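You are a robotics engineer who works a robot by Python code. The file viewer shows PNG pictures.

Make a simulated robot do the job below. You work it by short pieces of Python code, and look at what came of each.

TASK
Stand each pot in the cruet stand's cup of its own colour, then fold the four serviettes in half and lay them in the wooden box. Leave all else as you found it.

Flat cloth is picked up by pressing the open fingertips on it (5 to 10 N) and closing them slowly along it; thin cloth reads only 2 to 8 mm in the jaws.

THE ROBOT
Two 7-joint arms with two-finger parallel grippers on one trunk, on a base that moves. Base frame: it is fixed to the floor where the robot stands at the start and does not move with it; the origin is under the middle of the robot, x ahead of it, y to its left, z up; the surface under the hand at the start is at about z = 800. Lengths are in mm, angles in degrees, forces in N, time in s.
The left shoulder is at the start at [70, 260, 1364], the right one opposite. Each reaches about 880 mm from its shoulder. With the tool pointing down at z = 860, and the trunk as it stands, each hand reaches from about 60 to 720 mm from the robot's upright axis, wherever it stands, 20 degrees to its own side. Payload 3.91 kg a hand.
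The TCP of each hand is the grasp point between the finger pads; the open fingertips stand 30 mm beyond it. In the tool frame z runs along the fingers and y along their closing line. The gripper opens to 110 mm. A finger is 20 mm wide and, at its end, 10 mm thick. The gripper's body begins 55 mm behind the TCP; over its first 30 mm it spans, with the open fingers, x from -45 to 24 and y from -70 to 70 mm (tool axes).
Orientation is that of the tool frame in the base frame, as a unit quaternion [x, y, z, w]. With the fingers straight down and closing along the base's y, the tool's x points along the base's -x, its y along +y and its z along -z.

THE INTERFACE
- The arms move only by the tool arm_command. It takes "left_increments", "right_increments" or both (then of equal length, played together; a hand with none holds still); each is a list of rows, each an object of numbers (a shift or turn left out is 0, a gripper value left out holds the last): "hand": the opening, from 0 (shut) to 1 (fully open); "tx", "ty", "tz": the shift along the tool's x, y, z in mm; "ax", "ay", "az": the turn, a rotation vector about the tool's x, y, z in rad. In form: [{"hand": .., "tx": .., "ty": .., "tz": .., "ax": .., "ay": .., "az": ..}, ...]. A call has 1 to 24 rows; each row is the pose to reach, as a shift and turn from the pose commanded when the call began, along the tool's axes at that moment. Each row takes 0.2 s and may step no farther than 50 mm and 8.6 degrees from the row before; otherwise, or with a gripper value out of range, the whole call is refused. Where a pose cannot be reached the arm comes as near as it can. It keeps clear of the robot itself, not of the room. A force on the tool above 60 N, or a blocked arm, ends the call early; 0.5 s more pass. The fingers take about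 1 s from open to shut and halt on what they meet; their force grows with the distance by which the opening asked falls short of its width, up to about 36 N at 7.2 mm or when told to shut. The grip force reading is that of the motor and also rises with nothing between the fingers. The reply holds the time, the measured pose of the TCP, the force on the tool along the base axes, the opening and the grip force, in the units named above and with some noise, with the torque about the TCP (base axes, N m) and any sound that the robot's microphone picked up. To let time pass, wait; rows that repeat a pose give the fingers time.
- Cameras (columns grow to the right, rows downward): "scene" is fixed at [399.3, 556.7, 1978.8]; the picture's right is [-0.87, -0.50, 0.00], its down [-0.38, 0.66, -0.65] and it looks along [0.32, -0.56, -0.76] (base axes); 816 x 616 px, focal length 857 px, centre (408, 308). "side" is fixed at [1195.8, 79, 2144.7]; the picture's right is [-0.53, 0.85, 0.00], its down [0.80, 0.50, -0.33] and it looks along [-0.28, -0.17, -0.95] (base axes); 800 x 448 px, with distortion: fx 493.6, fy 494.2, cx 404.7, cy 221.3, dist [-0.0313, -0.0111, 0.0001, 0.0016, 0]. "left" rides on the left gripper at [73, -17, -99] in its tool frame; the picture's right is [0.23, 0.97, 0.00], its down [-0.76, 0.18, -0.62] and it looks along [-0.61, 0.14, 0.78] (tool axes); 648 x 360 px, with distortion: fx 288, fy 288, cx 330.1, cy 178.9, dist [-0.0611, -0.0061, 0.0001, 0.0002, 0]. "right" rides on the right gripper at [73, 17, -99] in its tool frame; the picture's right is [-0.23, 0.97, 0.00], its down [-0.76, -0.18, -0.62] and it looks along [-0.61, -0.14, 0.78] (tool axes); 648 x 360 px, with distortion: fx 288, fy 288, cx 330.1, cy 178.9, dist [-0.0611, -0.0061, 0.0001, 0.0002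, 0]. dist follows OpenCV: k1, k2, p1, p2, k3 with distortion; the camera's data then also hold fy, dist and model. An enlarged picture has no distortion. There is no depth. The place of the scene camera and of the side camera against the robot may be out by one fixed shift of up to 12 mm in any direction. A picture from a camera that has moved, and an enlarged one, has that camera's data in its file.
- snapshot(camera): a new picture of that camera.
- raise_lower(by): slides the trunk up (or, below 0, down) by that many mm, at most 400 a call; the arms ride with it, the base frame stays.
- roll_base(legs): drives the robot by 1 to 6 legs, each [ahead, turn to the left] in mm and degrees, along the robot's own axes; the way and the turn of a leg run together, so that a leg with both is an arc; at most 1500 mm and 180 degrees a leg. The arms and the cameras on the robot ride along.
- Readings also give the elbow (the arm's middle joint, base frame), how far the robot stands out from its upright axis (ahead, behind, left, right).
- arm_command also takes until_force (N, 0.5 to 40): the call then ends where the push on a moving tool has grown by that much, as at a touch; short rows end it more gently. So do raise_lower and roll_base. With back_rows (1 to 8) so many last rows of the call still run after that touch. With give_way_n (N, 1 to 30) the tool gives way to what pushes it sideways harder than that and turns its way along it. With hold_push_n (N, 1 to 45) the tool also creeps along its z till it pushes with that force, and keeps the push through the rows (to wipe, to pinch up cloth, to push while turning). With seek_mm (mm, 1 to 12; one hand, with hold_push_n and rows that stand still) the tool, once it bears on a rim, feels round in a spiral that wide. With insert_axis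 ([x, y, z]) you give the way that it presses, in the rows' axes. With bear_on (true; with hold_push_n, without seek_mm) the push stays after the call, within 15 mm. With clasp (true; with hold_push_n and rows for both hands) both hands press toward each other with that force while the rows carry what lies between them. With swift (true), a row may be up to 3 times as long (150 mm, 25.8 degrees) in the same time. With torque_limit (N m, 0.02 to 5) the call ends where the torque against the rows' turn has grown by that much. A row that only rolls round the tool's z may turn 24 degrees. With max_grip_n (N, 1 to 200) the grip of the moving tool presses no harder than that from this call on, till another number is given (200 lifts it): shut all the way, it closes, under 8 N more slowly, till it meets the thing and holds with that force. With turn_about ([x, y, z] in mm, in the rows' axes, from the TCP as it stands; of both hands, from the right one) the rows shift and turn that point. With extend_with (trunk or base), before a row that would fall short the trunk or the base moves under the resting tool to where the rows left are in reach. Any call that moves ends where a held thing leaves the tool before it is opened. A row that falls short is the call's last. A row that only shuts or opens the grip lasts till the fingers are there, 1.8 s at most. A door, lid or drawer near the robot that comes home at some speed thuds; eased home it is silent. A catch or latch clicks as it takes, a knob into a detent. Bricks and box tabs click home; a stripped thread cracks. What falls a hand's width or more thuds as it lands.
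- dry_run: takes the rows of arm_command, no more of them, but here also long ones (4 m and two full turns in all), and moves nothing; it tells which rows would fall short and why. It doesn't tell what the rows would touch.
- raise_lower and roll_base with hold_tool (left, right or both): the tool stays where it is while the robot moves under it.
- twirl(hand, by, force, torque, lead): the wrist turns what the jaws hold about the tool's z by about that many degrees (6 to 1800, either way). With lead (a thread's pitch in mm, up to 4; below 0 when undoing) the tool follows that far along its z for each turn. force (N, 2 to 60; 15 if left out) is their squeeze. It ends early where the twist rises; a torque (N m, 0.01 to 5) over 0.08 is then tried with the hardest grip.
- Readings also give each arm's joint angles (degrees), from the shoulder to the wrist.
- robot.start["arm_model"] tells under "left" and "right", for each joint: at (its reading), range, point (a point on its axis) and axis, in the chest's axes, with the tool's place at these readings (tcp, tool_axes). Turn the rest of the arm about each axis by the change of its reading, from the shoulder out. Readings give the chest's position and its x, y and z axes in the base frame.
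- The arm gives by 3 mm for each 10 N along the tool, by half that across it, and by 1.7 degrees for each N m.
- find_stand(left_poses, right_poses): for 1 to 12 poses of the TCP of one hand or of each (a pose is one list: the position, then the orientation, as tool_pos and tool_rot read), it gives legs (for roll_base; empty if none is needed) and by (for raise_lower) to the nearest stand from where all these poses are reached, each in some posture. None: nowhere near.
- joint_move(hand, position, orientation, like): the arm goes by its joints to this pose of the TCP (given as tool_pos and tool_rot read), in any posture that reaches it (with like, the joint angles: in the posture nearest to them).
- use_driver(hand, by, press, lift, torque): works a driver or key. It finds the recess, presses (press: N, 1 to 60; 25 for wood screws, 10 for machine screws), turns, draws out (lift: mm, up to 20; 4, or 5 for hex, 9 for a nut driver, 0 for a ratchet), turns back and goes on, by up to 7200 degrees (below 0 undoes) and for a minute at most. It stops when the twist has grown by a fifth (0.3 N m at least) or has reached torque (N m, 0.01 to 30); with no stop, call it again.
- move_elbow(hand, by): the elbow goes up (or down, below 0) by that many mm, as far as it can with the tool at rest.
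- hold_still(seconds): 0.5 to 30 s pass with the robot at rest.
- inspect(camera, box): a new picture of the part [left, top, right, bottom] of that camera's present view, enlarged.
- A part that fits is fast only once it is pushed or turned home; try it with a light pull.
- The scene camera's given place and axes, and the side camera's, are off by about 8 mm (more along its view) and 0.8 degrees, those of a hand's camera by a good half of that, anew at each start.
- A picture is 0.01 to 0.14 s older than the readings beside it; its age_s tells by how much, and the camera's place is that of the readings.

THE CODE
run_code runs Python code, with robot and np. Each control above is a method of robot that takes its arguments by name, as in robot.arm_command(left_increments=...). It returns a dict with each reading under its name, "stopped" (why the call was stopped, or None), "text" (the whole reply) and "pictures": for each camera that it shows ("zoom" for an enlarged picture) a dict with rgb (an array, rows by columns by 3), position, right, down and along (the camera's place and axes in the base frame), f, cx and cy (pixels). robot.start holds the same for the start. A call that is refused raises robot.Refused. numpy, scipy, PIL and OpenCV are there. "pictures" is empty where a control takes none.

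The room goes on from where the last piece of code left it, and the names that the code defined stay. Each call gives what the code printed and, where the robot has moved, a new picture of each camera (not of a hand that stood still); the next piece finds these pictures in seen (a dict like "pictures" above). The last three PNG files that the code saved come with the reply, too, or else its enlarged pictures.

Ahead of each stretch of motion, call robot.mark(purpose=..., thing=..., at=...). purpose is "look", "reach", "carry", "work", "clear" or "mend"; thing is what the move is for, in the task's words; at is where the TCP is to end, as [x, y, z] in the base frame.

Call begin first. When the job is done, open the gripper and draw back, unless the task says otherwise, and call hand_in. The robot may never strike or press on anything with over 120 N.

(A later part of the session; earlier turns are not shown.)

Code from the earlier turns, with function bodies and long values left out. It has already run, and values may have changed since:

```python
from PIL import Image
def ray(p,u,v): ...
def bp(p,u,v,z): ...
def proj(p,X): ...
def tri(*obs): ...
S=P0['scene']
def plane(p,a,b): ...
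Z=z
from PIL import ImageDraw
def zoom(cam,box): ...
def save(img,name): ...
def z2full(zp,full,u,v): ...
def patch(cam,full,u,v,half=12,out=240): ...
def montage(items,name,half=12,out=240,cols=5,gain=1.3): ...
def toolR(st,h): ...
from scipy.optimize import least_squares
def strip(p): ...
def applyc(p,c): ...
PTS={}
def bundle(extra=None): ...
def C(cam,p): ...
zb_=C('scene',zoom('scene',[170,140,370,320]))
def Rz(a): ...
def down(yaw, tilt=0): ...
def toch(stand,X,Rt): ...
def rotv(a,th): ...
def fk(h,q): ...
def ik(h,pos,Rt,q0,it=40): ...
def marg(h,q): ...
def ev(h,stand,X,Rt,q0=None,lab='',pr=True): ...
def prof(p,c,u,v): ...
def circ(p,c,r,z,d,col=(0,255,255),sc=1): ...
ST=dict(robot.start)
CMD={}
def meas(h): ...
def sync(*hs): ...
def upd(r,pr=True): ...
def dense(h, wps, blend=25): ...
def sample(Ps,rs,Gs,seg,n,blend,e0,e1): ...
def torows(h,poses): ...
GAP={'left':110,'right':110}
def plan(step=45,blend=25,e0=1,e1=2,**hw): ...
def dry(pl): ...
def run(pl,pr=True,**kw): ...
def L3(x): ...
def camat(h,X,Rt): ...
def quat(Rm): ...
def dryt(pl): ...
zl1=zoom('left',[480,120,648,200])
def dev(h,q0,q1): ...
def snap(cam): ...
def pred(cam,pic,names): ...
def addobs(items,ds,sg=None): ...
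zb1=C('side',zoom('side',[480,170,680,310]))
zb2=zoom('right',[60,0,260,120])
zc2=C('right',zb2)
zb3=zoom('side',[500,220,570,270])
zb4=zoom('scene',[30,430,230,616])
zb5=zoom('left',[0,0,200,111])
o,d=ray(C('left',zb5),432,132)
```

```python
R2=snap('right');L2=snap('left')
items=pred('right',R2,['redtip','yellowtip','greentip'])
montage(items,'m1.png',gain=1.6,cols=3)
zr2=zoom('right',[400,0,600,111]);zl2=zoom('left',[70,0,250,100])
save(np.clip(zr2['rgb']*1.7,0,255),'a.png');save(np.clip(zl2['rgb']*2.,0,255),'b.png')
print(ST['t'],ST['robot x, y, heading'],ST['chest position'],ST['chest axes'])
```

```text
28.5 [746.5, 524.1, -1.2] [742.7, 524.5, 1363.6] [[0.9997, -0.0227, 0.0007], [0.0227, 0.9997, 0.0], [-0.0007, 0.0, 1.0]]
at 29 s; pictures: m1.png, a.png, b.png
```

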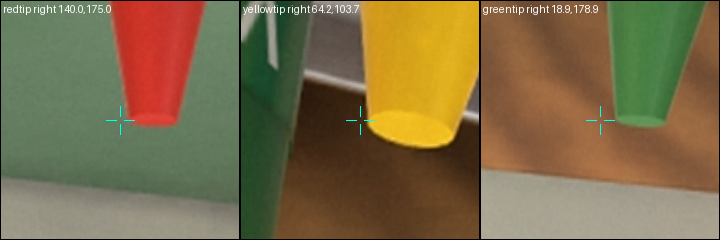

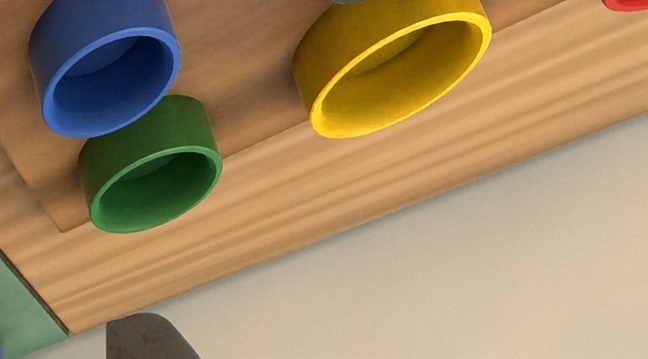

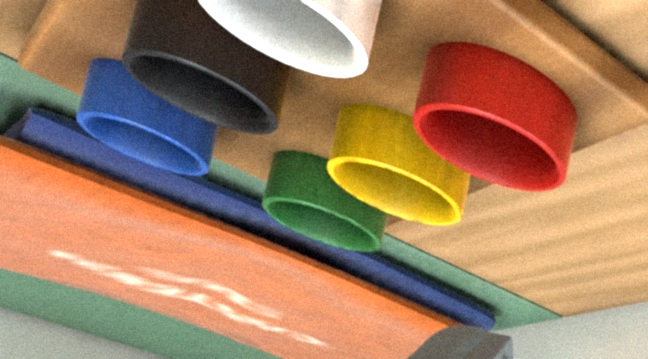

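```python
addobs(items,[(33,0),(51,9),(41,1)])
s=bundle()
for it,d in zip(items,[(33,0),(51,9),(41,1)]): print(it[0],PTS[it[0]],proj(C('right',R2),PTS[it[0]])-[it[3]+d[0]/10,it[4]+d[1]/10])
RIM=[('blue','right',zr2,[(42,112),(181,48),(140,27),(72,139),(130,118),(85,50)]),('green','right',zr2,[(91,210),(222,160),(190,146),(122,233)]),('yellow','right',zr2,[(310,120),(492,27),(465,12),(338,138)]),
('blue','left',zl2,[(77,117),(208,165),(100,110),(188,176)]),('black','left',zl2,[(124,58),(277,122),(148,48),(255,133)]),('green','left',zl2,[(263,203),(381,243),(285,195),(358,252)]),
('yellow','left',zl2,[(328,165),(461,215),(350,156),(438,225)]),('red','left',zl2,[(414,113),(566,179),(440,101),(538,190)]),('white','left',zl2,[(368,60),(343,76),(200,0),(250,47)]),
('blue','left',zl1,[(73,183),(141,184)]),('green','left',zl1,[(75,200),(149,199)]),('black','left',zl1,[(204,187),(288,187)]),('yellow','left',zl1,[(195,207),(283,207)]),('white','left',zl1,[(356,195),(458,195)]),('red','left',zl1,[(334,211),(438,212)]),
('white','right',Z,[(509,213),(622,188)]),('black','right',Z,[(340,230),(443,206)]),('red','right',Z,[(440,268),(558,241)])]
CN=['blue','black','white','green','yellow','red']
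CUP={n:np.array([1325+80*(i//3),290+90*(i%3),28.]) for i,n in enumerate(CN)};HR=845.
def fitcups():
    global HR
    cams=[C(c,p) for n,c,p,_ in RIM];ang=np.linspace(0,2*np.pi,181)
    def f(x):
        r=[]
        for (n,c,p,pts),cam in zip(RIM,cams):
            cx,cy,rr=x[3*CN.index(n):3*CN.index(n)+3]
            X=np.stack([cx+rr*np.cos(ang),cy+rr*np.sin(ang),0*ang+x[18]],1)-cam['position'];zz=X@cam['along']
            uv=np.stack([X@cam['right']/zz*cam['f']+cam['cx'],X@cam['down']/zz*cam['f']+cam['cy']],1)
            a=uv[:-1];b=uv[1:]-a
            for q in pts:
                t=np.clip(((q-a)*b).sum(1)/(b*b).sum(1),0,1);dd=np.linalg.norm(a+t[:,None]*b-q,axis=1);k=dd.argmin()
                sg=np.sign(b[k,0]*(q[1]-a[k,1])-b[k,1]*(q[0]-a[k,0]));r.append(sg*dd[k]/cam['f']*1000)
        return np.array(r)
    s=least_squares(f,np.r_[np.concatenate([CUP[n] for n in CN]),HR],loss='soft_l1',f_scale=2)
    for i,n in enumerate(CN): CUP[n]=s.x[3*i:3*i+3]
    HR=s.x[18];print('rms mrad',np.sqrt(np.mean(s.fun**2)),'rim z',HR,CUP)
print(tri((C('right',zr2),111,83),(C('left',zl2),143,142),(C('left',zl1),107,183)),tri((C('right',zr2),401,75),(C('left',zl2),394,190),(C('left',zl1),239,207)),tri((C('right',Z),498,255),(C('left',zl2),490,146),(C('left',zl1),386,212)))
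fitcups()
def overlay(cam,zp,name,gain=1.8,sc=2):
    im=Image.fromarray(np.clip(zp['rgb']*gain,0,255).astype(np.uint8));im=im.resize((im.width*sc,im.height*sc),Image.LANCZOS);d=ImageDraw.Draw(im)
    for n,c in CUP.items():
        circ(C(cam,zp),c,c[2],HR,d,sc=sc);circ(C(cam,zp),c,c[2]-3.5,HR,d,(255,255,255),sc=sc);circ(C(cam,zp),c,c[2],HR-28,d,(255,0,255),sc=sc)
    im.save(name)
overlay('right',zr2,'a.png');overlay('left',zl2,'b.png');overlay('left',zl1,'c.png')
```

```text
rms 0.5696409441528806 max 2.3169842371690033 table z 801.9790503437224
{'scene': array([ 5.5, -0.9, 15.9, -0.4,  0.3,  0. ]), 'side': array([-1.6, -0.5,  2.6, -0.4,  0.2, -0. ]), 'left': array([ 1.1, -1.2,  8.1, -0.2,  0.1,  0.3]), 'right': array([-0.2,  1.9, -7.4,  0.1, -0.2, -0.2])}
redtip [1203.5   -5.9  955. ] [-0.1  0. ]
yellowtip [1113.3   87.   949.1] [ 0.1 -0. ]
greentip [1125.3 -108.5  944.8] [-0.4 -0.1]
(array([1329.1,  278.5,  841.1]), array([1.8, 0.2, 1.8])) (array([1400.3,  370. ,  841. ]), array([2.6, 0.1, 2.6])) (array([1397.7,  456. ,  839.7]), array([2.2, 0.4, 1.9]))
rms mrad 2.303706414035134 rim z 841.6236792057246 {'blue': array([1330.4,  279.3,   24. ]), 'black': array([1326.2,  366. ,   25.1]), 'white': array([1322.8,  453.6,   25.4]), 'green': array([1405.9,  283. ,   27.4]), 'yellow': array([1401.9,  370.8,   28.5]), 'red': array([1398. ,  457.3,   29.7])}
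at 29 s; pictures: a.png, b.png, c.png
```

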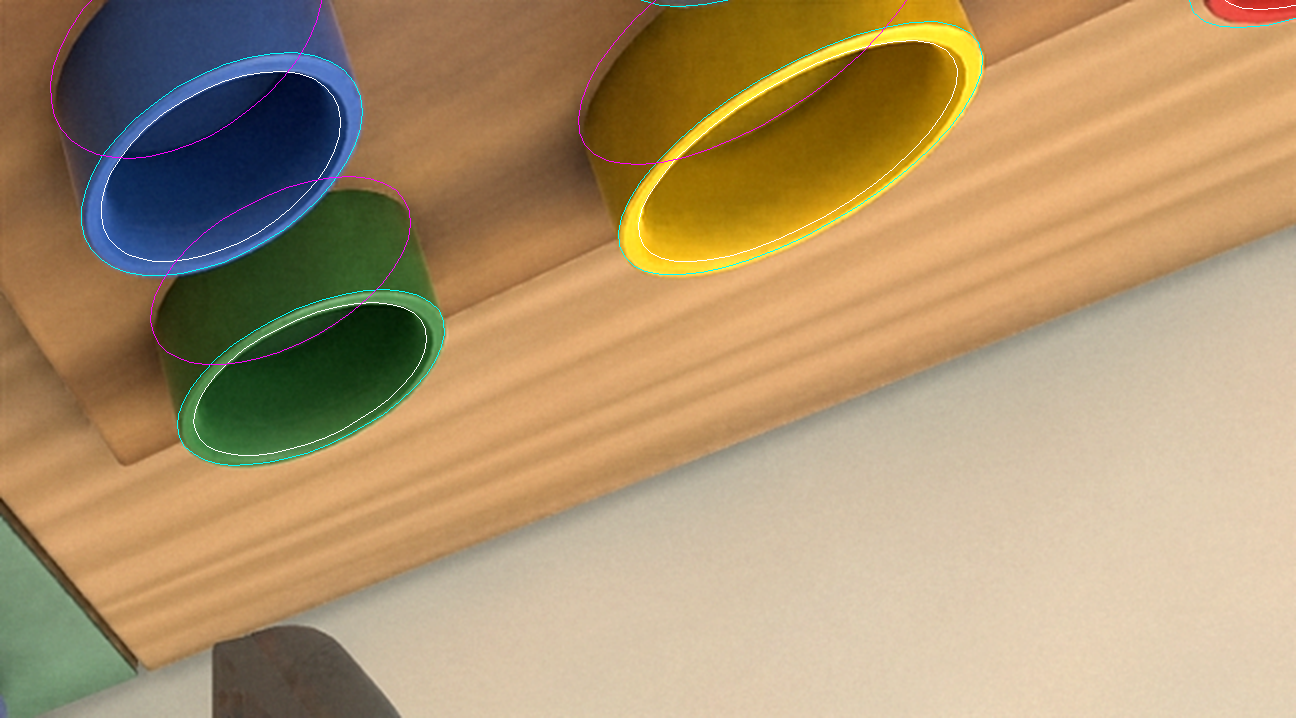

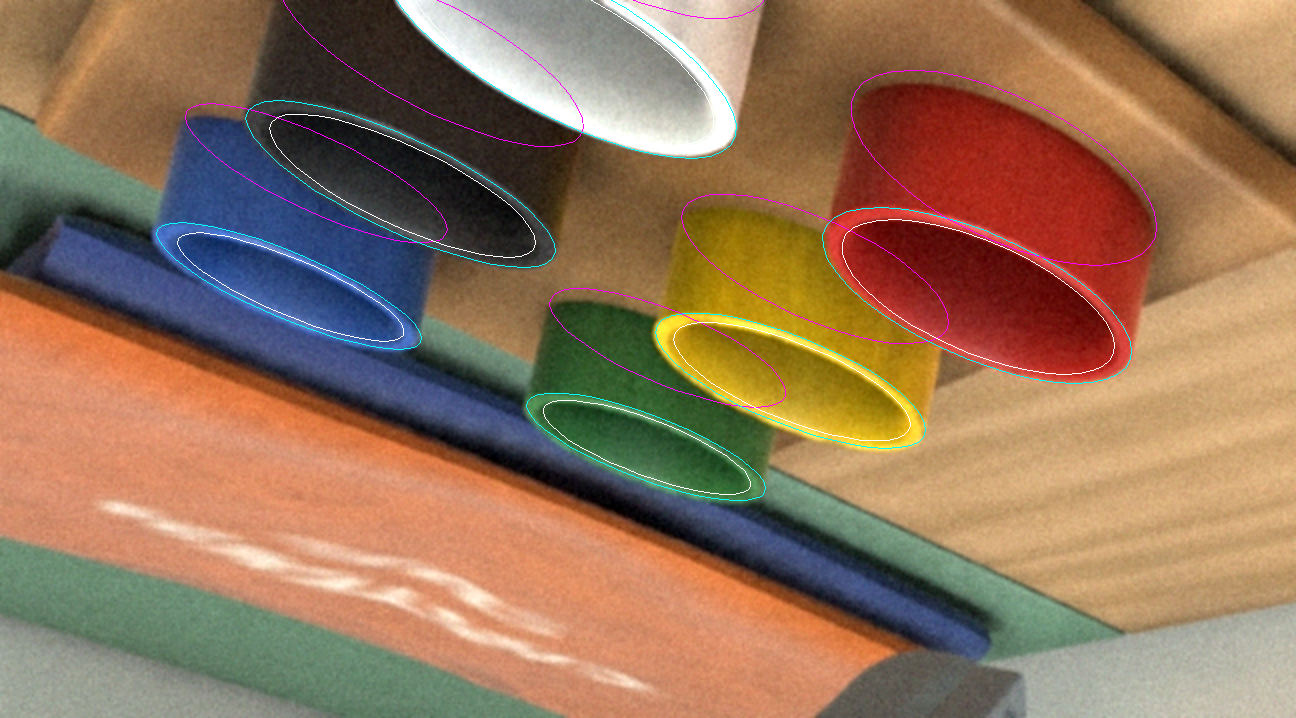

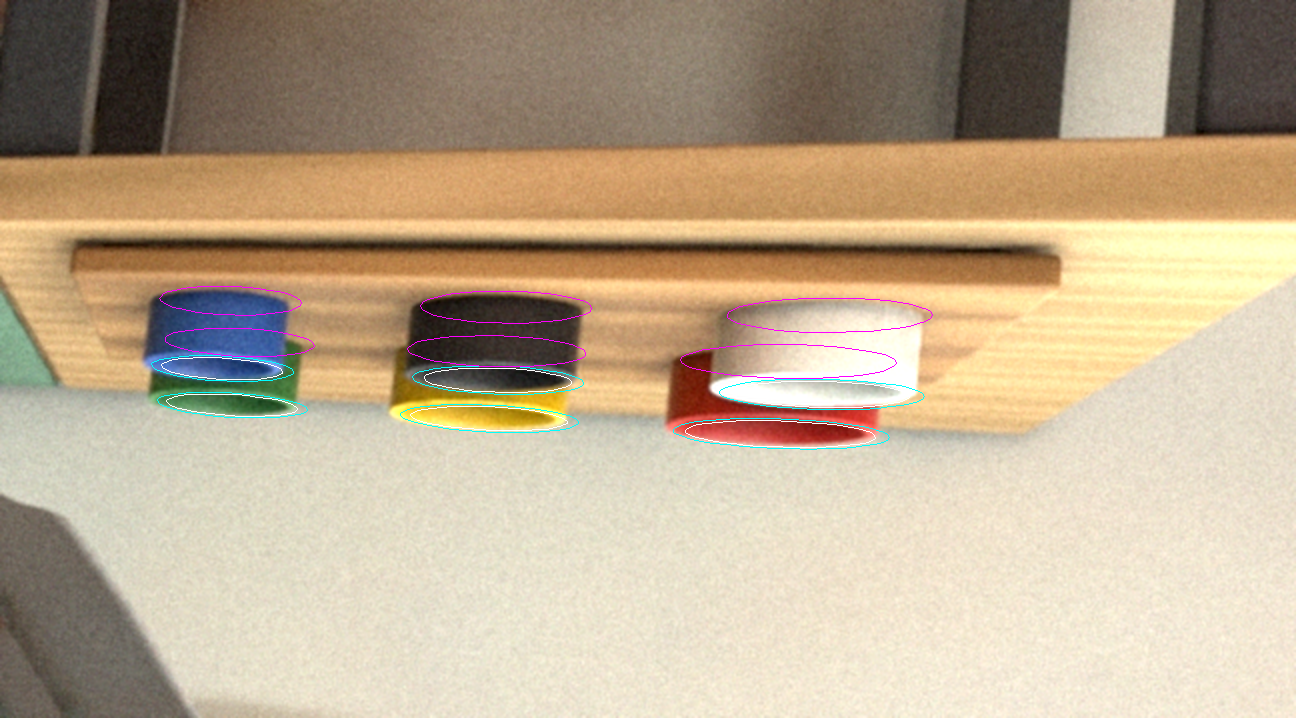

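```python
TILT=28
zs0=C('scene',strip(zb_));
POT={'red':PTS['redtip'],'yellow':PTS['yellowtip'],'green':PTS['greentip']}
zsr=dict(position=S['position'],right=S['right'],down=S['down'],along=S['along'])
# shakers: earlier triangulation plus the shift that the refit gave the bottles
for n,c in dict(blue=(1206.7,-101,877.2),white=(1115.8,-8.5,883),black=(1192.9,94.1,883)).items(): POT[n]=np.array(c)+[2.6,-1.3,-1]
RAD={'red':24.5,'yellow':23,'green':22,'blue':18.5,'white':20,'black':20}
def tcp_for(G,Rt,off=15): return np.array(G,float)-Rt[:,2]*off
Rt=down(-25,TILT);G=np.r_[POT['yellow'][:2],891];T=tcp_for(G,Rt)
pl=plan(right=[(T+[-12,8,100],Rt,80),(T+[-5,2,45],Rt,76),(T,Rt,76)],step=40,blend=30);t_=dryt(pl);print(t_,T)
if 'every' in t_:
    robot.mark(purpose='reach',thing='yellow pot',at=L3(T));run(pl)
```

```text
every row is in reach [1107.    90.   904.2]
t 31.0 stopped None base [746.4, 524.1, -1.2]
  left [1318.6, 741.9, 1011.7] F [0.0, 0.2, 0.0] gap 110.1 grip 0.0 q [23, 24, -3, 102, -78, -37, 56] elb [987.0, 935.0, 1059.0]
  right [1107.9, 90.5, 904.2] F [0.1, -0.2, -0.1] gap 75.0 grip 0.0 q [-6, 0, 13, 121, 67, -86, -57] elb [801.0, 256.0, 984.0]
   right joints allow a turn about the tool's z of: [240.0, -130.0] | stops so far: 2
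at 31 s; pictures: scene, right, side
```

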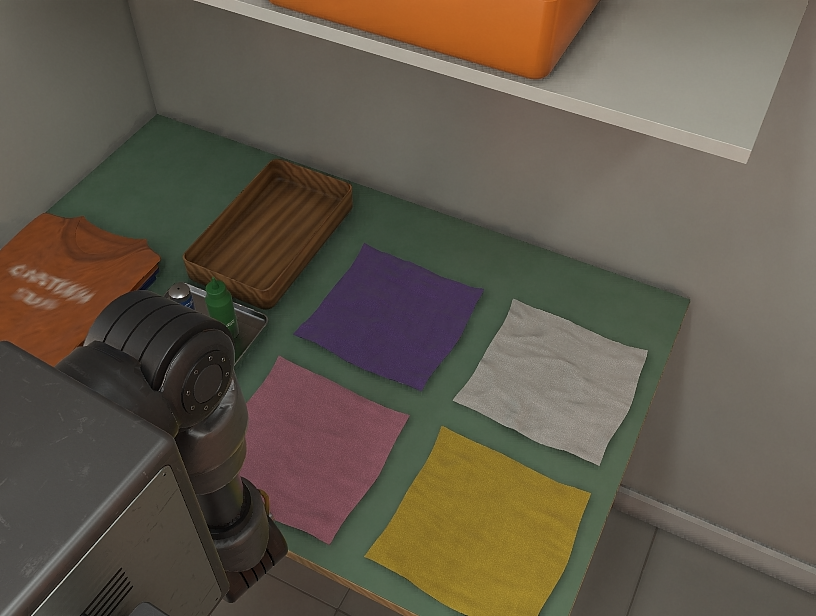

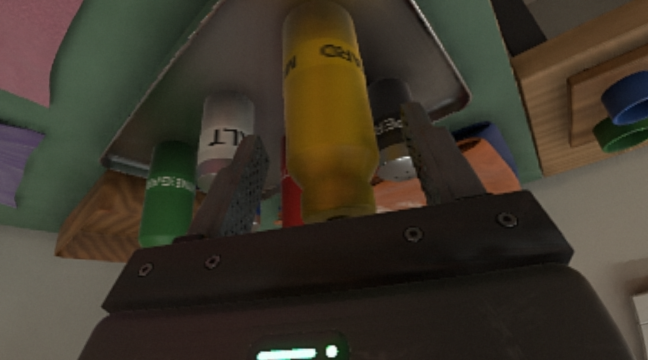

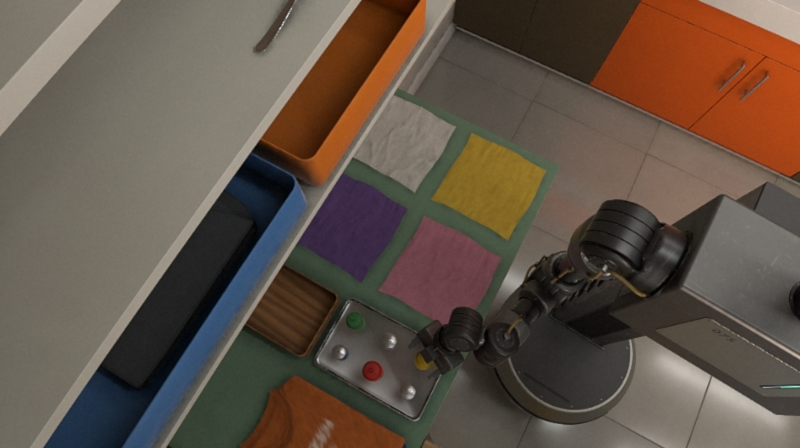

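```python
def grip(h,mm,**kw):
    r=robot.arm_command(**{h+'_increments':[{'hand':mm/110}]},**kw);GAP[h]=mm;return upd(r)
grip('right',0,max_grip_n=10)
def potover(cam,box,name,cyls,gain=1.8,sc=2,cups=False):
    zp=zoom(cam,box);cz=C(cam,zp)
    im=Image.fromarray(np.clip(zp['rgb']*gain,0,255).astype(np.uint8));im=im.resize((im.width*sc,im.height*sc),Image.LANCZOS);d=ImageDraw.Draw(im)
    for c,r,zs_ in cyls:
        for z_ in zs_: circ(cz,c,r,z_,d,sc=sc)
    if cups:
        for n,c in CUP.items(): circ(cz,c,c[2],HR,d,(255,255,255),sc=sc)
    im.save(name);return zp
zp=potover('right',[130,0,530,222],'a.png',[(POT[n],RAD[n],(805,905) if POT[n][2]>900 else (805,872)) for n in POT],cups=True)
```

```text
t 33.8 stopped None base [746.4, 524.1, -1.2]
  left [1318.3, 741.4, 1012.1] F [0.1, 0.1, 0.2] gap 110.1 grip 0.1 q [23, 24, -3, 102, -78, -37, 56] elb [987.0, 935.0, 1059.0]
  right [1108.0, 90.0, 904.0] F [-0.5, -0.4, 0.2] gap 43.5 grip 9.0 q [-6, 0, 13, 121, 67, -86, -56] elb [801.0, 255.0, 984.0]
   right joints allow a turn about the tool's z of: [240.0, -130.0] | stops so far: 2
at 34 s; pictures: scene, right, side, a.png
```

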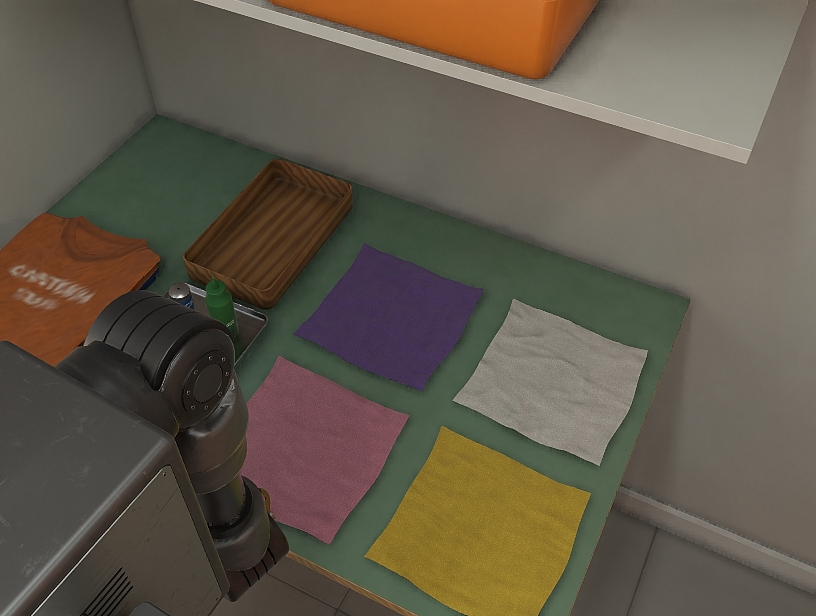

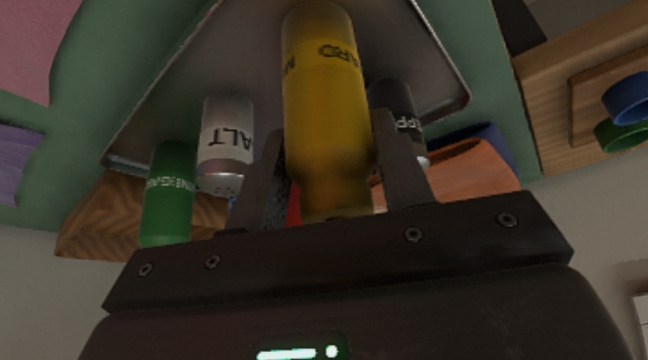

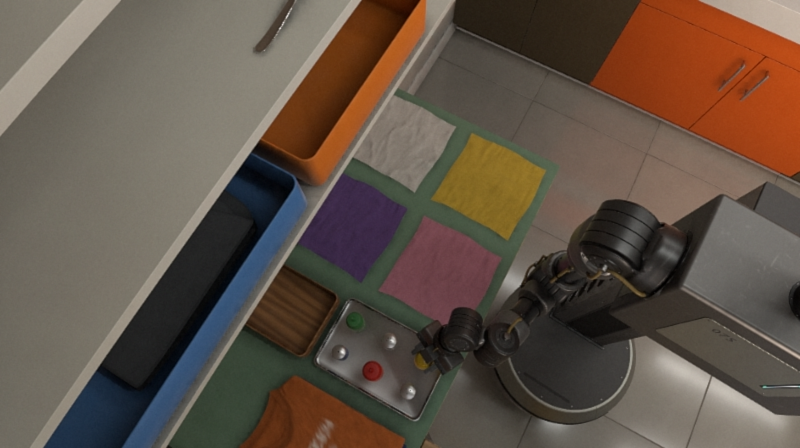

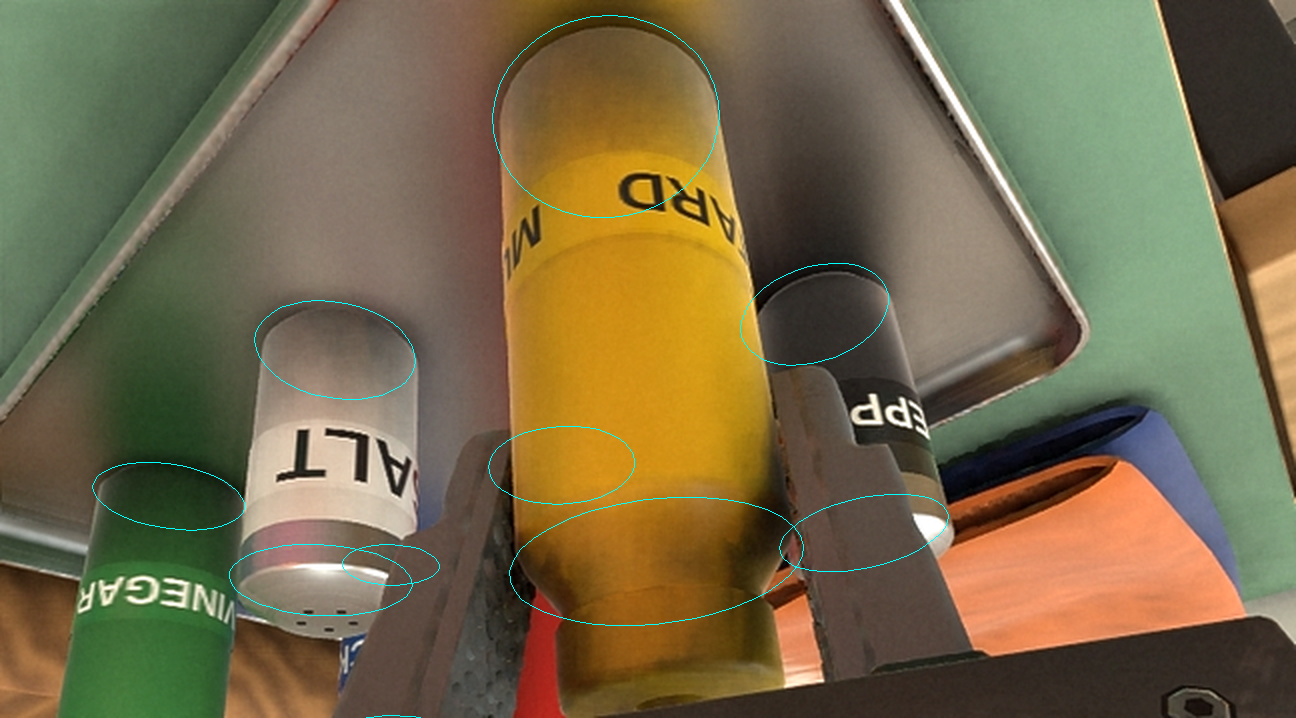

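```python
HELD={}
def hold(n,bottom):
    p,Rm=CMD['right'];pm=meas('right')[0];HELD.update(n=n,b=Rm.T@(np.array(bottom,float)-pm))
def tcpb(B,Rt): return np.array(B,float)-Rt@HELD['b']
RC=down(2.6,TILT)
def carry(n,dz=11):
    p,Rm=CMD['right'];B0=p+Rm@HELD['b'];c=CUP[n]
    top=897 if POT[n][2]>900 else 893
    way=[(tcpb([B0[0],B0[1],top-12],Rm),Rm),(tcpb([(B0[0]+c[0]-40)/2,(B0[1]+c[1])/2+15,top+8],down(-10,TILT)),down(-10,TILT)),(tcpb([c[0]-35,c[1]-8,top-12],RC),RC),(tcpb([c[0],c[1],HR+dz+14],RC),RC),(tcpb([c[0],c[1],HR+dz],RC),RC)]
    pl=plan(right=way,step=40,blend=22,e1=3);t_=dryt(pl);print(t_)
    if 'every' in t_:
        robot.mark(purpose='carry',thing=n+' pot',at=L3(tcpb([c[0],c[1],817],RC)));run(pl);return True
def check(n,dzs=(0,)):
    p,Rm=meas('right');B=p+Rm@HELD['b'];print('bottom',B,'cup',CUP[n])
    out=[]
    for cam,name,hw in(('right','a.png',110),('left','b.png',54)):
        full=snap(cam);u,v=proj(C(cam,full),[B[0],B[1],HR+8]);hh=hw*360/648
        l=min(max(0,u-hw),648-2*hw);t=min(max(0,v-hh),360-2*hh)
        out.append(potover(cam,[l,t,l+2*hw,t+2*hh],name,[(B,RAD[n],(B[2],B[2]+30))],cups=True))
    return out
RAD['yellow']=22.3
hold('yellow',[POT['yellow'][0]+0.5,POT['yellow'][1]+0.3,805])
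if carry('yellow'): zz=check('yellow')
```

```text
every row is in reach
t 37.3 stopped None base [746.4, 524.1, -1.2]
  left [1318.5, 741.5, 1011.9] F [-0.3, 0.0, 0.0] gap 110.1 grip 0.0 q [23, 24, -3, 102, -78, -37, 56] elb [987.0, 935.0, 1058.0]
  right [1396.1, 370.8, 951.2] F [-0.1, 0.0, -1.5] gap 43.4 grip 9.3 q [29, -6, -17, 80, 26, -81, -12] elb [1016.0, 309.0, 1049.0]
   right joints allow a turn about the tool's z of: [40.0, -330.0] | stops so far: 2
bottom [1402.2  371.2  852.2] cup [1401.9  370.8   28.5]
at 37 s; pictures: scene, right, side, a.png, b.png
```

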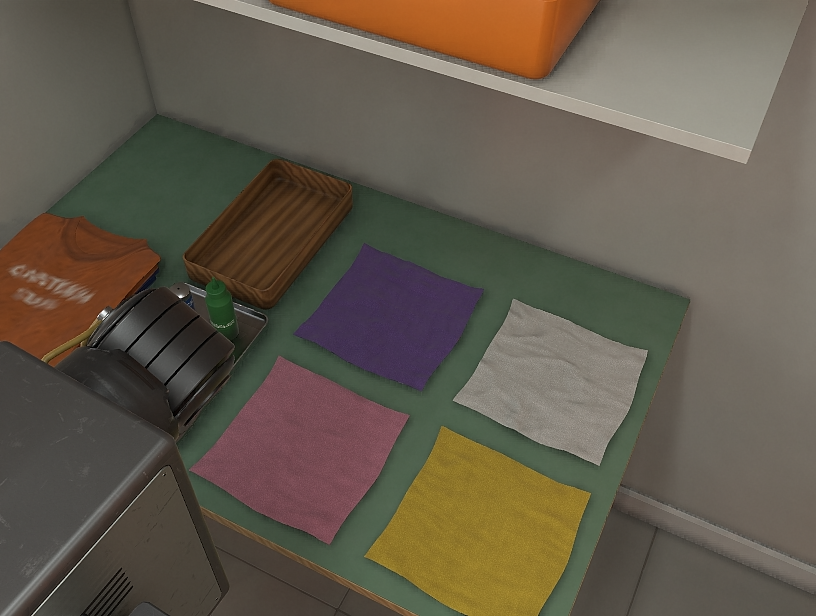

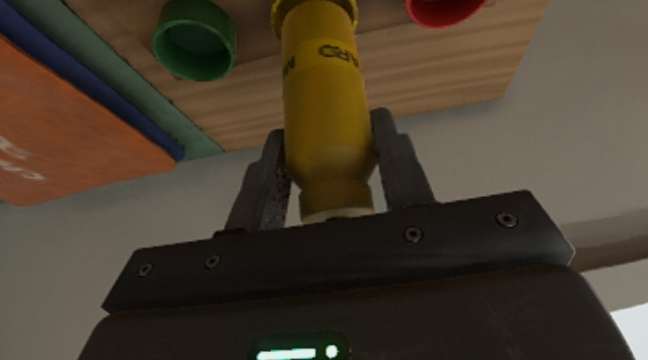

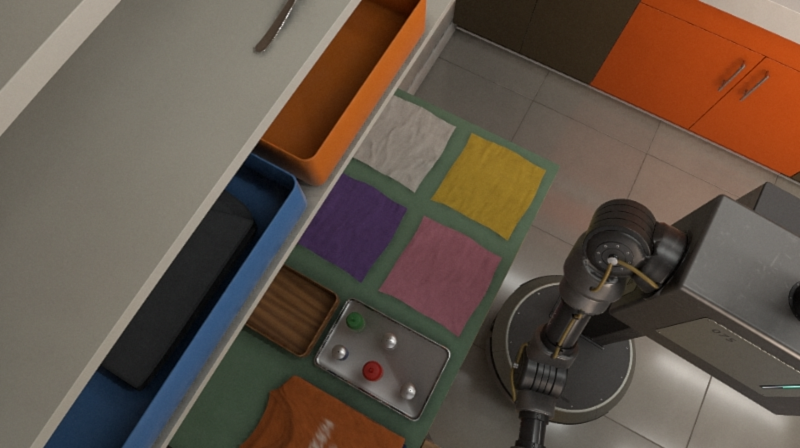

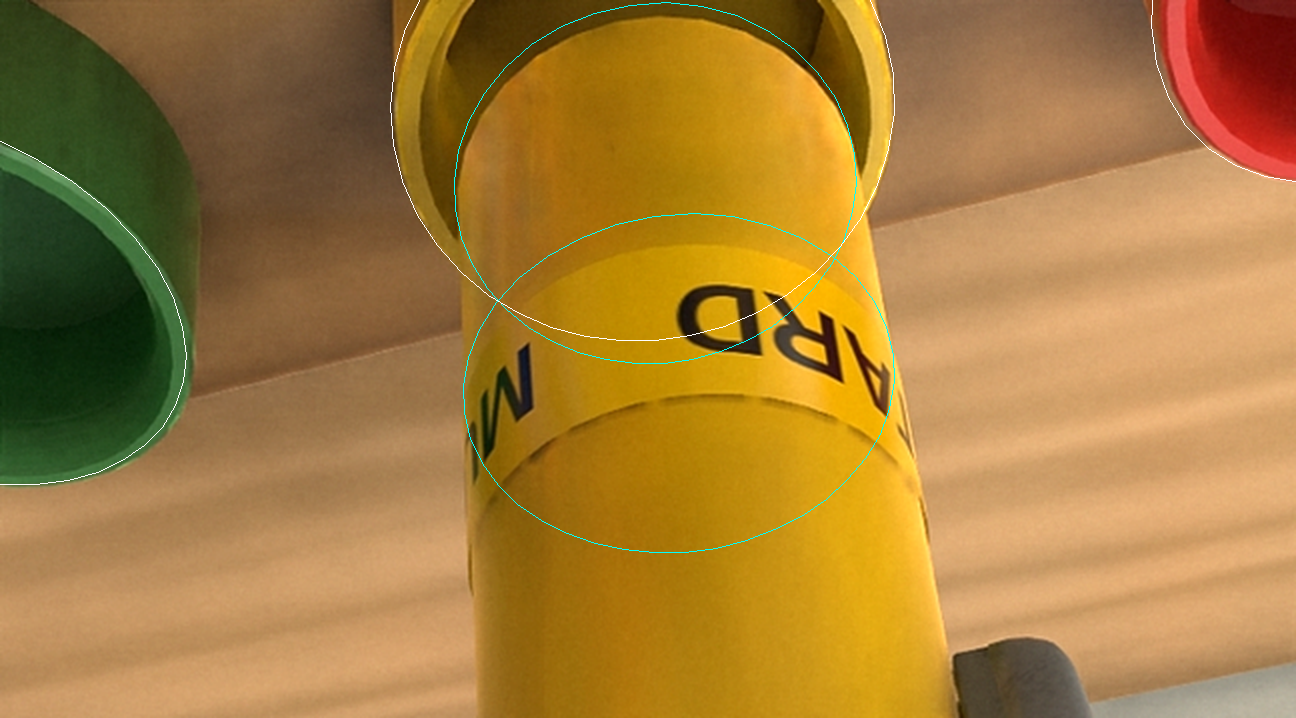

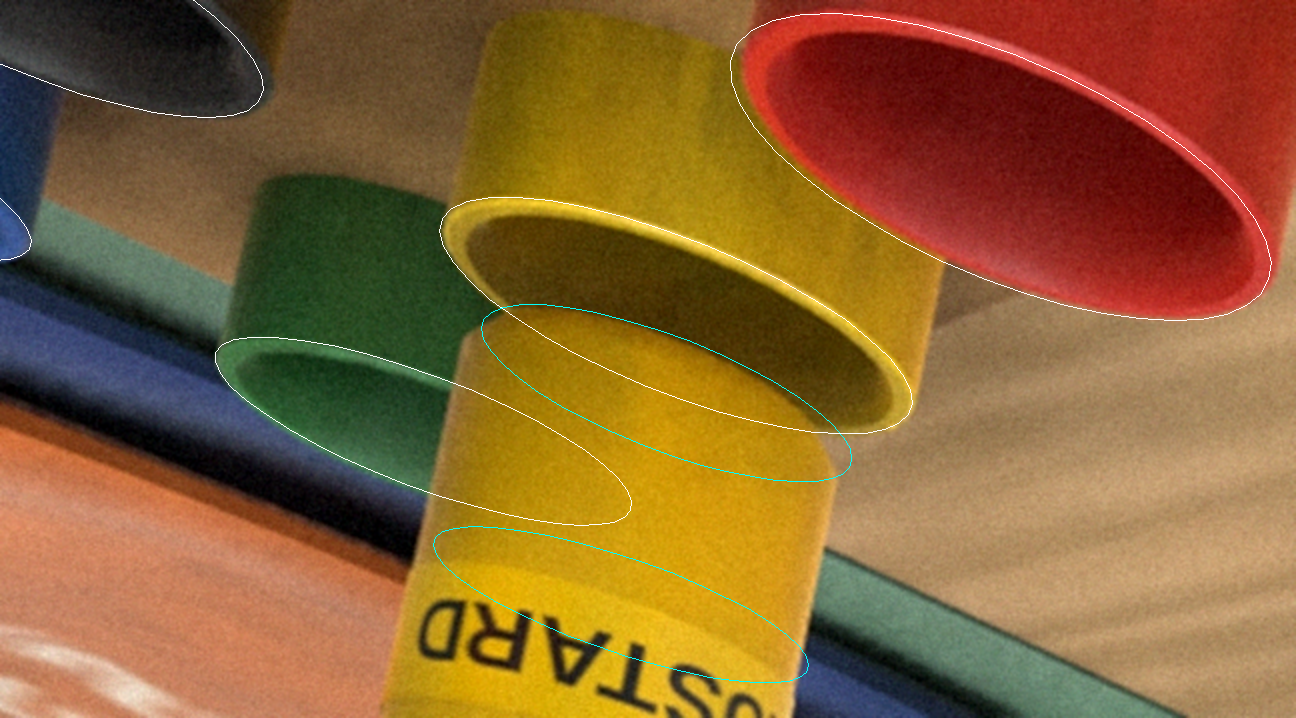

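```python
def lower(n,dx=0,dy=0,zend=814):
    c=CUP[n];p,Rm=CMD['right'];z0=(p+Rm@HELD['b'])[2]
    zs_=[z0-4]+list(np.linspace(z0-4,zend,8)[1:])
    pl={'right':[(tcpb([c[0]+dx,c[1]+dy,z_],RC),RC,None) for z_ in zs_]}
    r=run(pl,until_force=4);p,Rm=meas('right');B=p+Rm@HELD['b'];print('bottom',B);return B
B=lower('yellow',2.1,-0.2)
```

```text
t 39.7 stopped stopped in row 8 (right hand): the force on the tool changed by as much as was asked; the commanded pose now lies on the row's line, as far along as the tool got base [746.4, 524.1, -1.2]
  left [1318.5, 741.5, 1011.8] F [-0.1, 0.0, 0.2] gap 110.1 grip 0.0 q [23, 24, -3, 102, -78, -37, 56] elb [987.0, 935.0, 1058.0]
  right [1398.5, 370.9, 915.8] F [-0.3, -0.2, -1.8] gap 43.4 grip 8.8 q [28, -8, -14, 74, 23, -74, -12] elb [1009.0, 319.0, 1046.0]
   right joints allow a turn about the tool's z of: [20.0, -330.0] | stops so far: 2 | stopped in row 8 (right hand): the force on the tool changed by as much as was asked; the commanded pose now lies on the row's line, as far along as the tool got
bottom [1404.6  371.3  816.8]
at 40 s; pictures: scene, right, side
```

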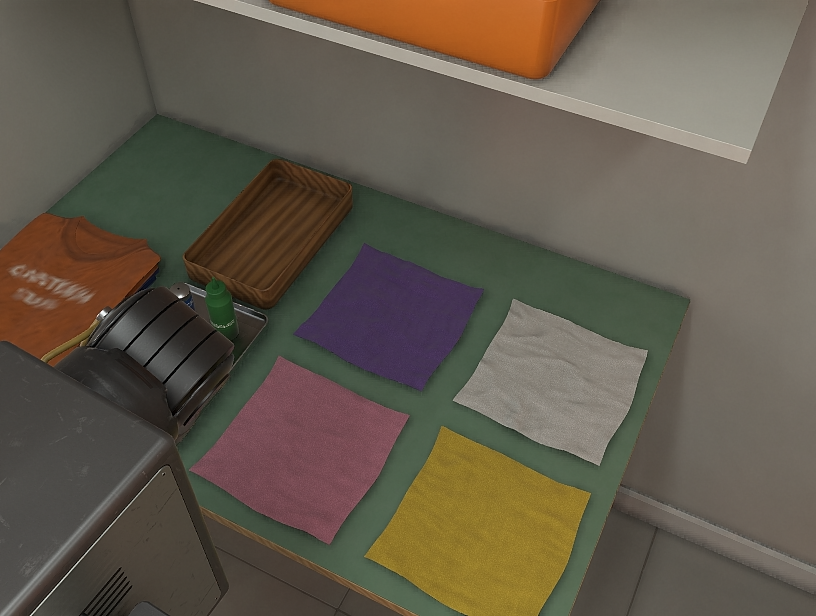

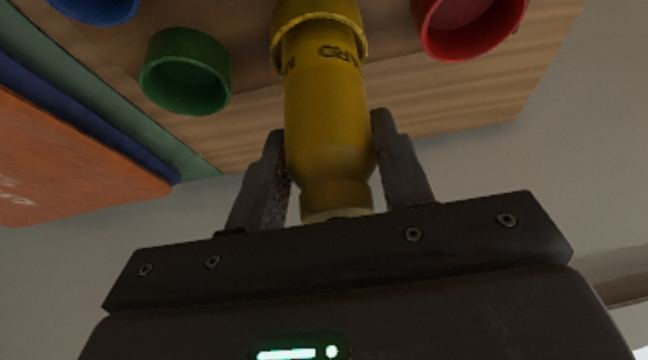

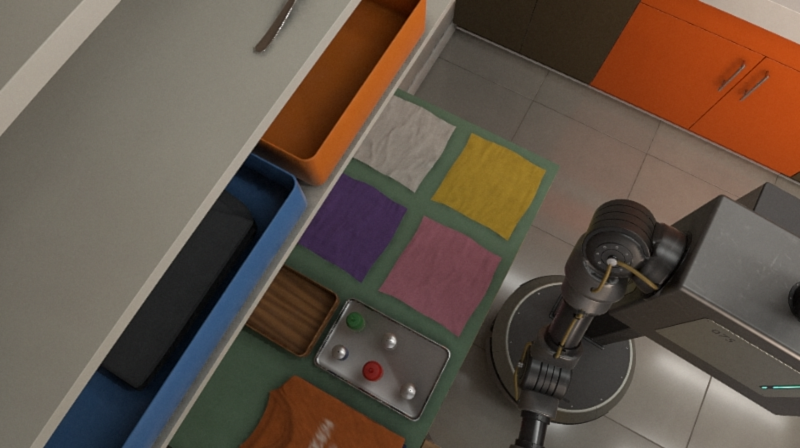

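```python
def release(n,nxt=None,op=None):
    p,Rm=CMD['right'];op=op or 2*RAD[n]+18
    robot.mark(purpose='clear',thing=n+' pot',at=L3(p+[-50,0,35]));grip('right',op)
def reach(n,yaw=-25):
    p,Rm=CMD['right'];tall=POT[n][2]>900;Rt=down(yaw,TILT)
    G=np.r_[POT[n][:2],891 if tall else POT[n][2]-21];T=tcp_for(G,Rt);op=2*RAD[n]+28;f=Rz(yaw)[:,0]
    way=[(p+[-52,-3,34],Rm),((p+T)/2*[1,1,0]+[-55,10,975],down(-12,TILT),op),(T-f*32+[0,0,58],Rt,op),(T,Rt,op)]
    pl=plan(right=way,step=42,blend=22,e1=3);t_=dryt(pl);print(t_,T)
    if 'every' in t_:
        robot.mark(purpose='reach',thing=n+' pot',at=L3(T));run(pl);return True
RAD['red']=23.8;RAD['green']=21.3
release('yellow')
if reach('red'):
    zp=potover('right',[180,0,480,167],'a.png',[(POT[n],RAD[n],(805,905) if POT[n][2]>900 else (805,872)) for n in POT if n!='yellow'])
```

```text
t 40.2 stopped None base [746.4, 524.1, -1.2]
  left [1318.4, 741.6, 1012.0] F [-0.1, 0.0, 0.3] gap 110.1 grip 0.1 q [23, 24, -3, 102, -78, -37, 56] elb [987.0, 935.0, 1058.0]
  right [1398.3, 371.1, 916.1] F [0.0, -0.3, 0.0] gap 62.4 grip 0.1 q [28, -8, -14, 74, 23, -74, -12] elb [1009.0, 319.0, 1047.0]
   right joints allow a turn about the tool's z of: [20.0, -330.0] | stops so far: 2
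every row is in reach [1197.1   -3.   904.2]
t 43.8 stopped None base [746.4, 524.1, -1.2]
  left [1318.4, 741.4, 1012.0] F [-0.2, 0.1, 0.0] gap 110.1 grip 0.1 q [23, 25, -3, 102, -78, -37, 56] elb [987.0, 935.0, 1058.0]
  right [1197.1, -3.8, 904.5] F [0.0, -0.2, -0.2] gap 75.5 grip 0.0 q [16, -3, 39, 101, 40, -83, -58] elb [936.0, 260.0, 1006.0]
   right joints allow a turn about the tool's z of: [340.0, -280.0] | stops so far: 2
at 44 s; pictures: scene, right, side, a.png
```

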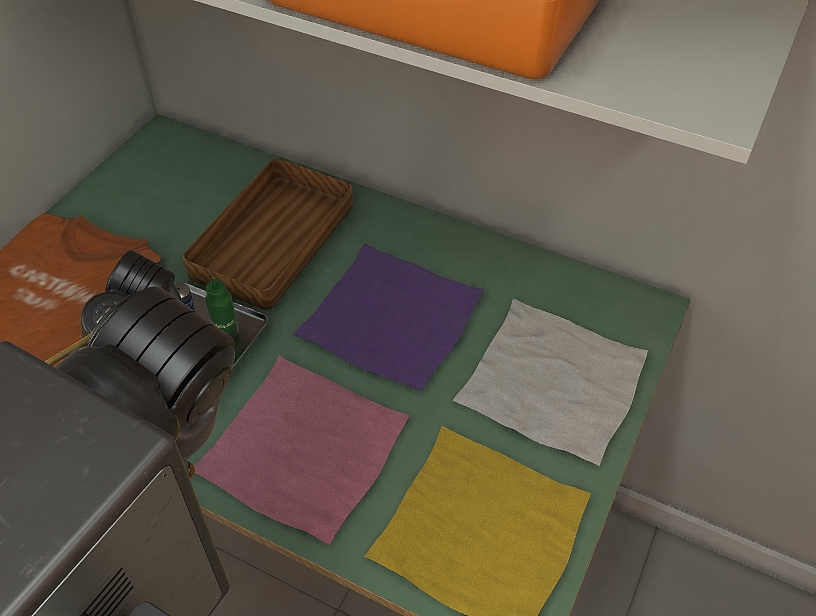

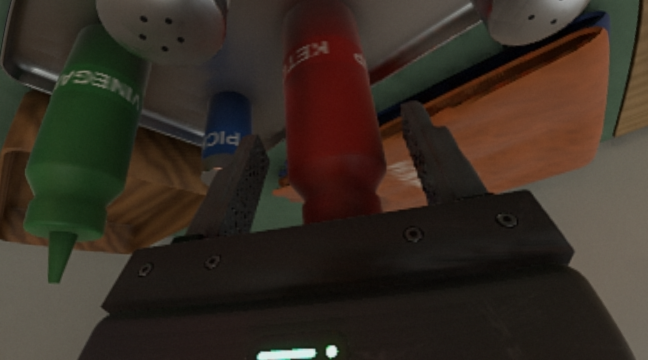

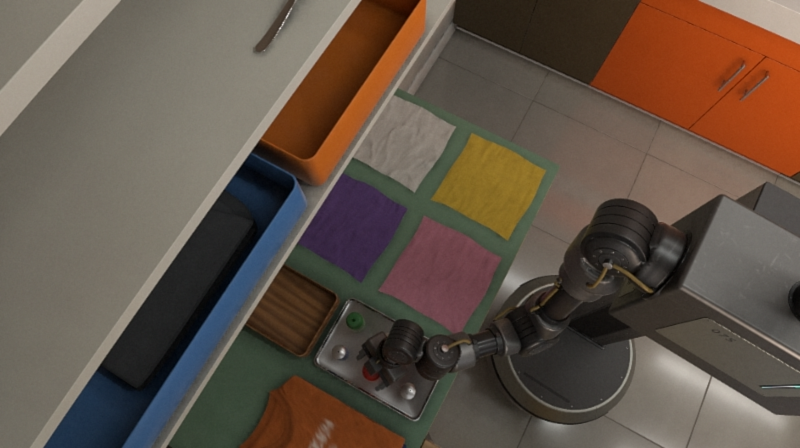

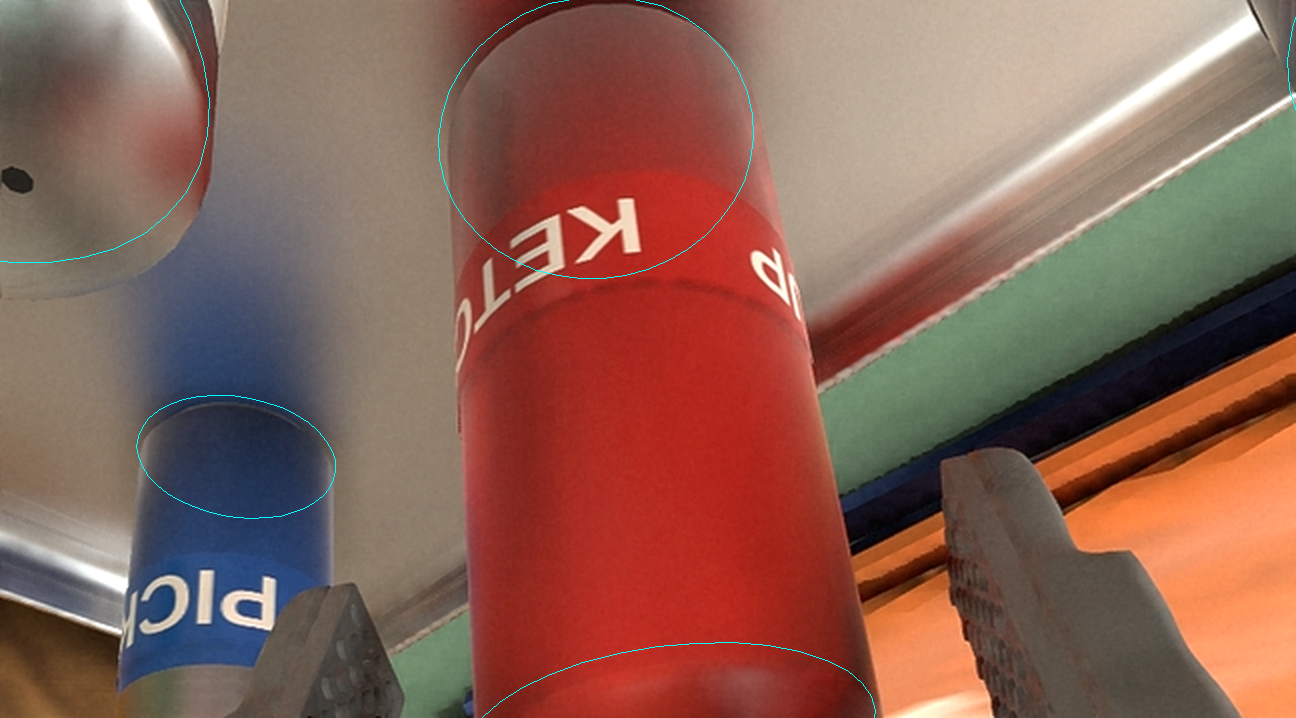

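```python
def carry(n,dz=11,back=55):
    p,Rm=CMD['right'];B0=p+Rm@HELD['b'];c=CUP[n]
    top=897 if POT[n][2]>900 else 893
    way=[(tcpb([B0[0],B0[1],top-8],Rm),Rm),(tcpb([(B0[0]+c[0]-back)/2-10,(B0[1]+c[1])/2+15,top+8],down(-10,TILT)),down(-10,TILT)),(tcpb([c[0]-back,c[1]-12,top-14],RC),RC),(tcpb([c[0],c[1],HR+dz+14],RC),RC),(tcpb([c[0],c[1],HR+dz],RC),RC)]
    pl=plan(right=way,step=40,blend=20,e1=3);t_=dryt(pl);print(t_)
    if 'every' in t_:
        robot.mark(purpose='carry',thing=n+' pot',at=L3(tcpb([c[0],c[1],817],RC)));run(pl);return True
def take(n,fwd=-1.5):
    p,Rm=CMD['right'];grip('right',0,max_grip_n=10)
    pm=meas('right')[0];G=pm+Rm[:,2]*15;y=Rm[:,1];f=np.array([y[1],-y[0],0]);P_=np.r_[POT[n][:2],G[2]]
    B=G+f*((P_-G)@f+fwd);B[2]=805;hold(n,B);RAD[n]=ST['right_finger_gap']/2+0.6
take('red')
if carry('red'): zz=check('red')
```

```text
t 46.4 stopped None base [746.4, 524.1, -1.2]
  left [1318.3, 741.5, 1012.0] F [-0.1, 0.1, 0.1] gap 110.1 grip 0.0 q [23, 25, -3, 102, -78, -37, 56] elb [987.0, 935.0, 1058.0]
  right [1196.9, -3.2, 904.3] F [-0.1, -0.1, 0.5] gap 45.8 grip 8.9 q [16, -3, 38, 101, 41, -83, -57] elb [935.0, 260.0, 1005.0]
   right joints allow a turn about the tool's z of: [340.0, -280.0] | stops so far: 2
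every row is in reach
t 51.0 stopped None base [746.4, 524.1, -1.2]
  left [1318.5, 741.4, 1011.9] F [-0.2, 0.5, 0.1] gap 110.1 grip 0.0 q [23, 24, -3, 102, -78, -37, 56] elb [987.0, 935.0, 1058.0]
  right [1392.2, 457.0, 951.9] F [-0.1, -0.2, -1.9] gap 45.8 grip 8.8 q [33, -6, -30, 75, 5, -81, 22] elb [1033.0, 309.0, 1062.0]
   right joints allow a turn about the tool's z of: [70.0, -340.0] | stops so far: 2
bottom [1397.6  457.3  852.6] cup [1398.   457.3   29.7]
at 51 s; pictures: scene, right, side, a.png, b.png
```

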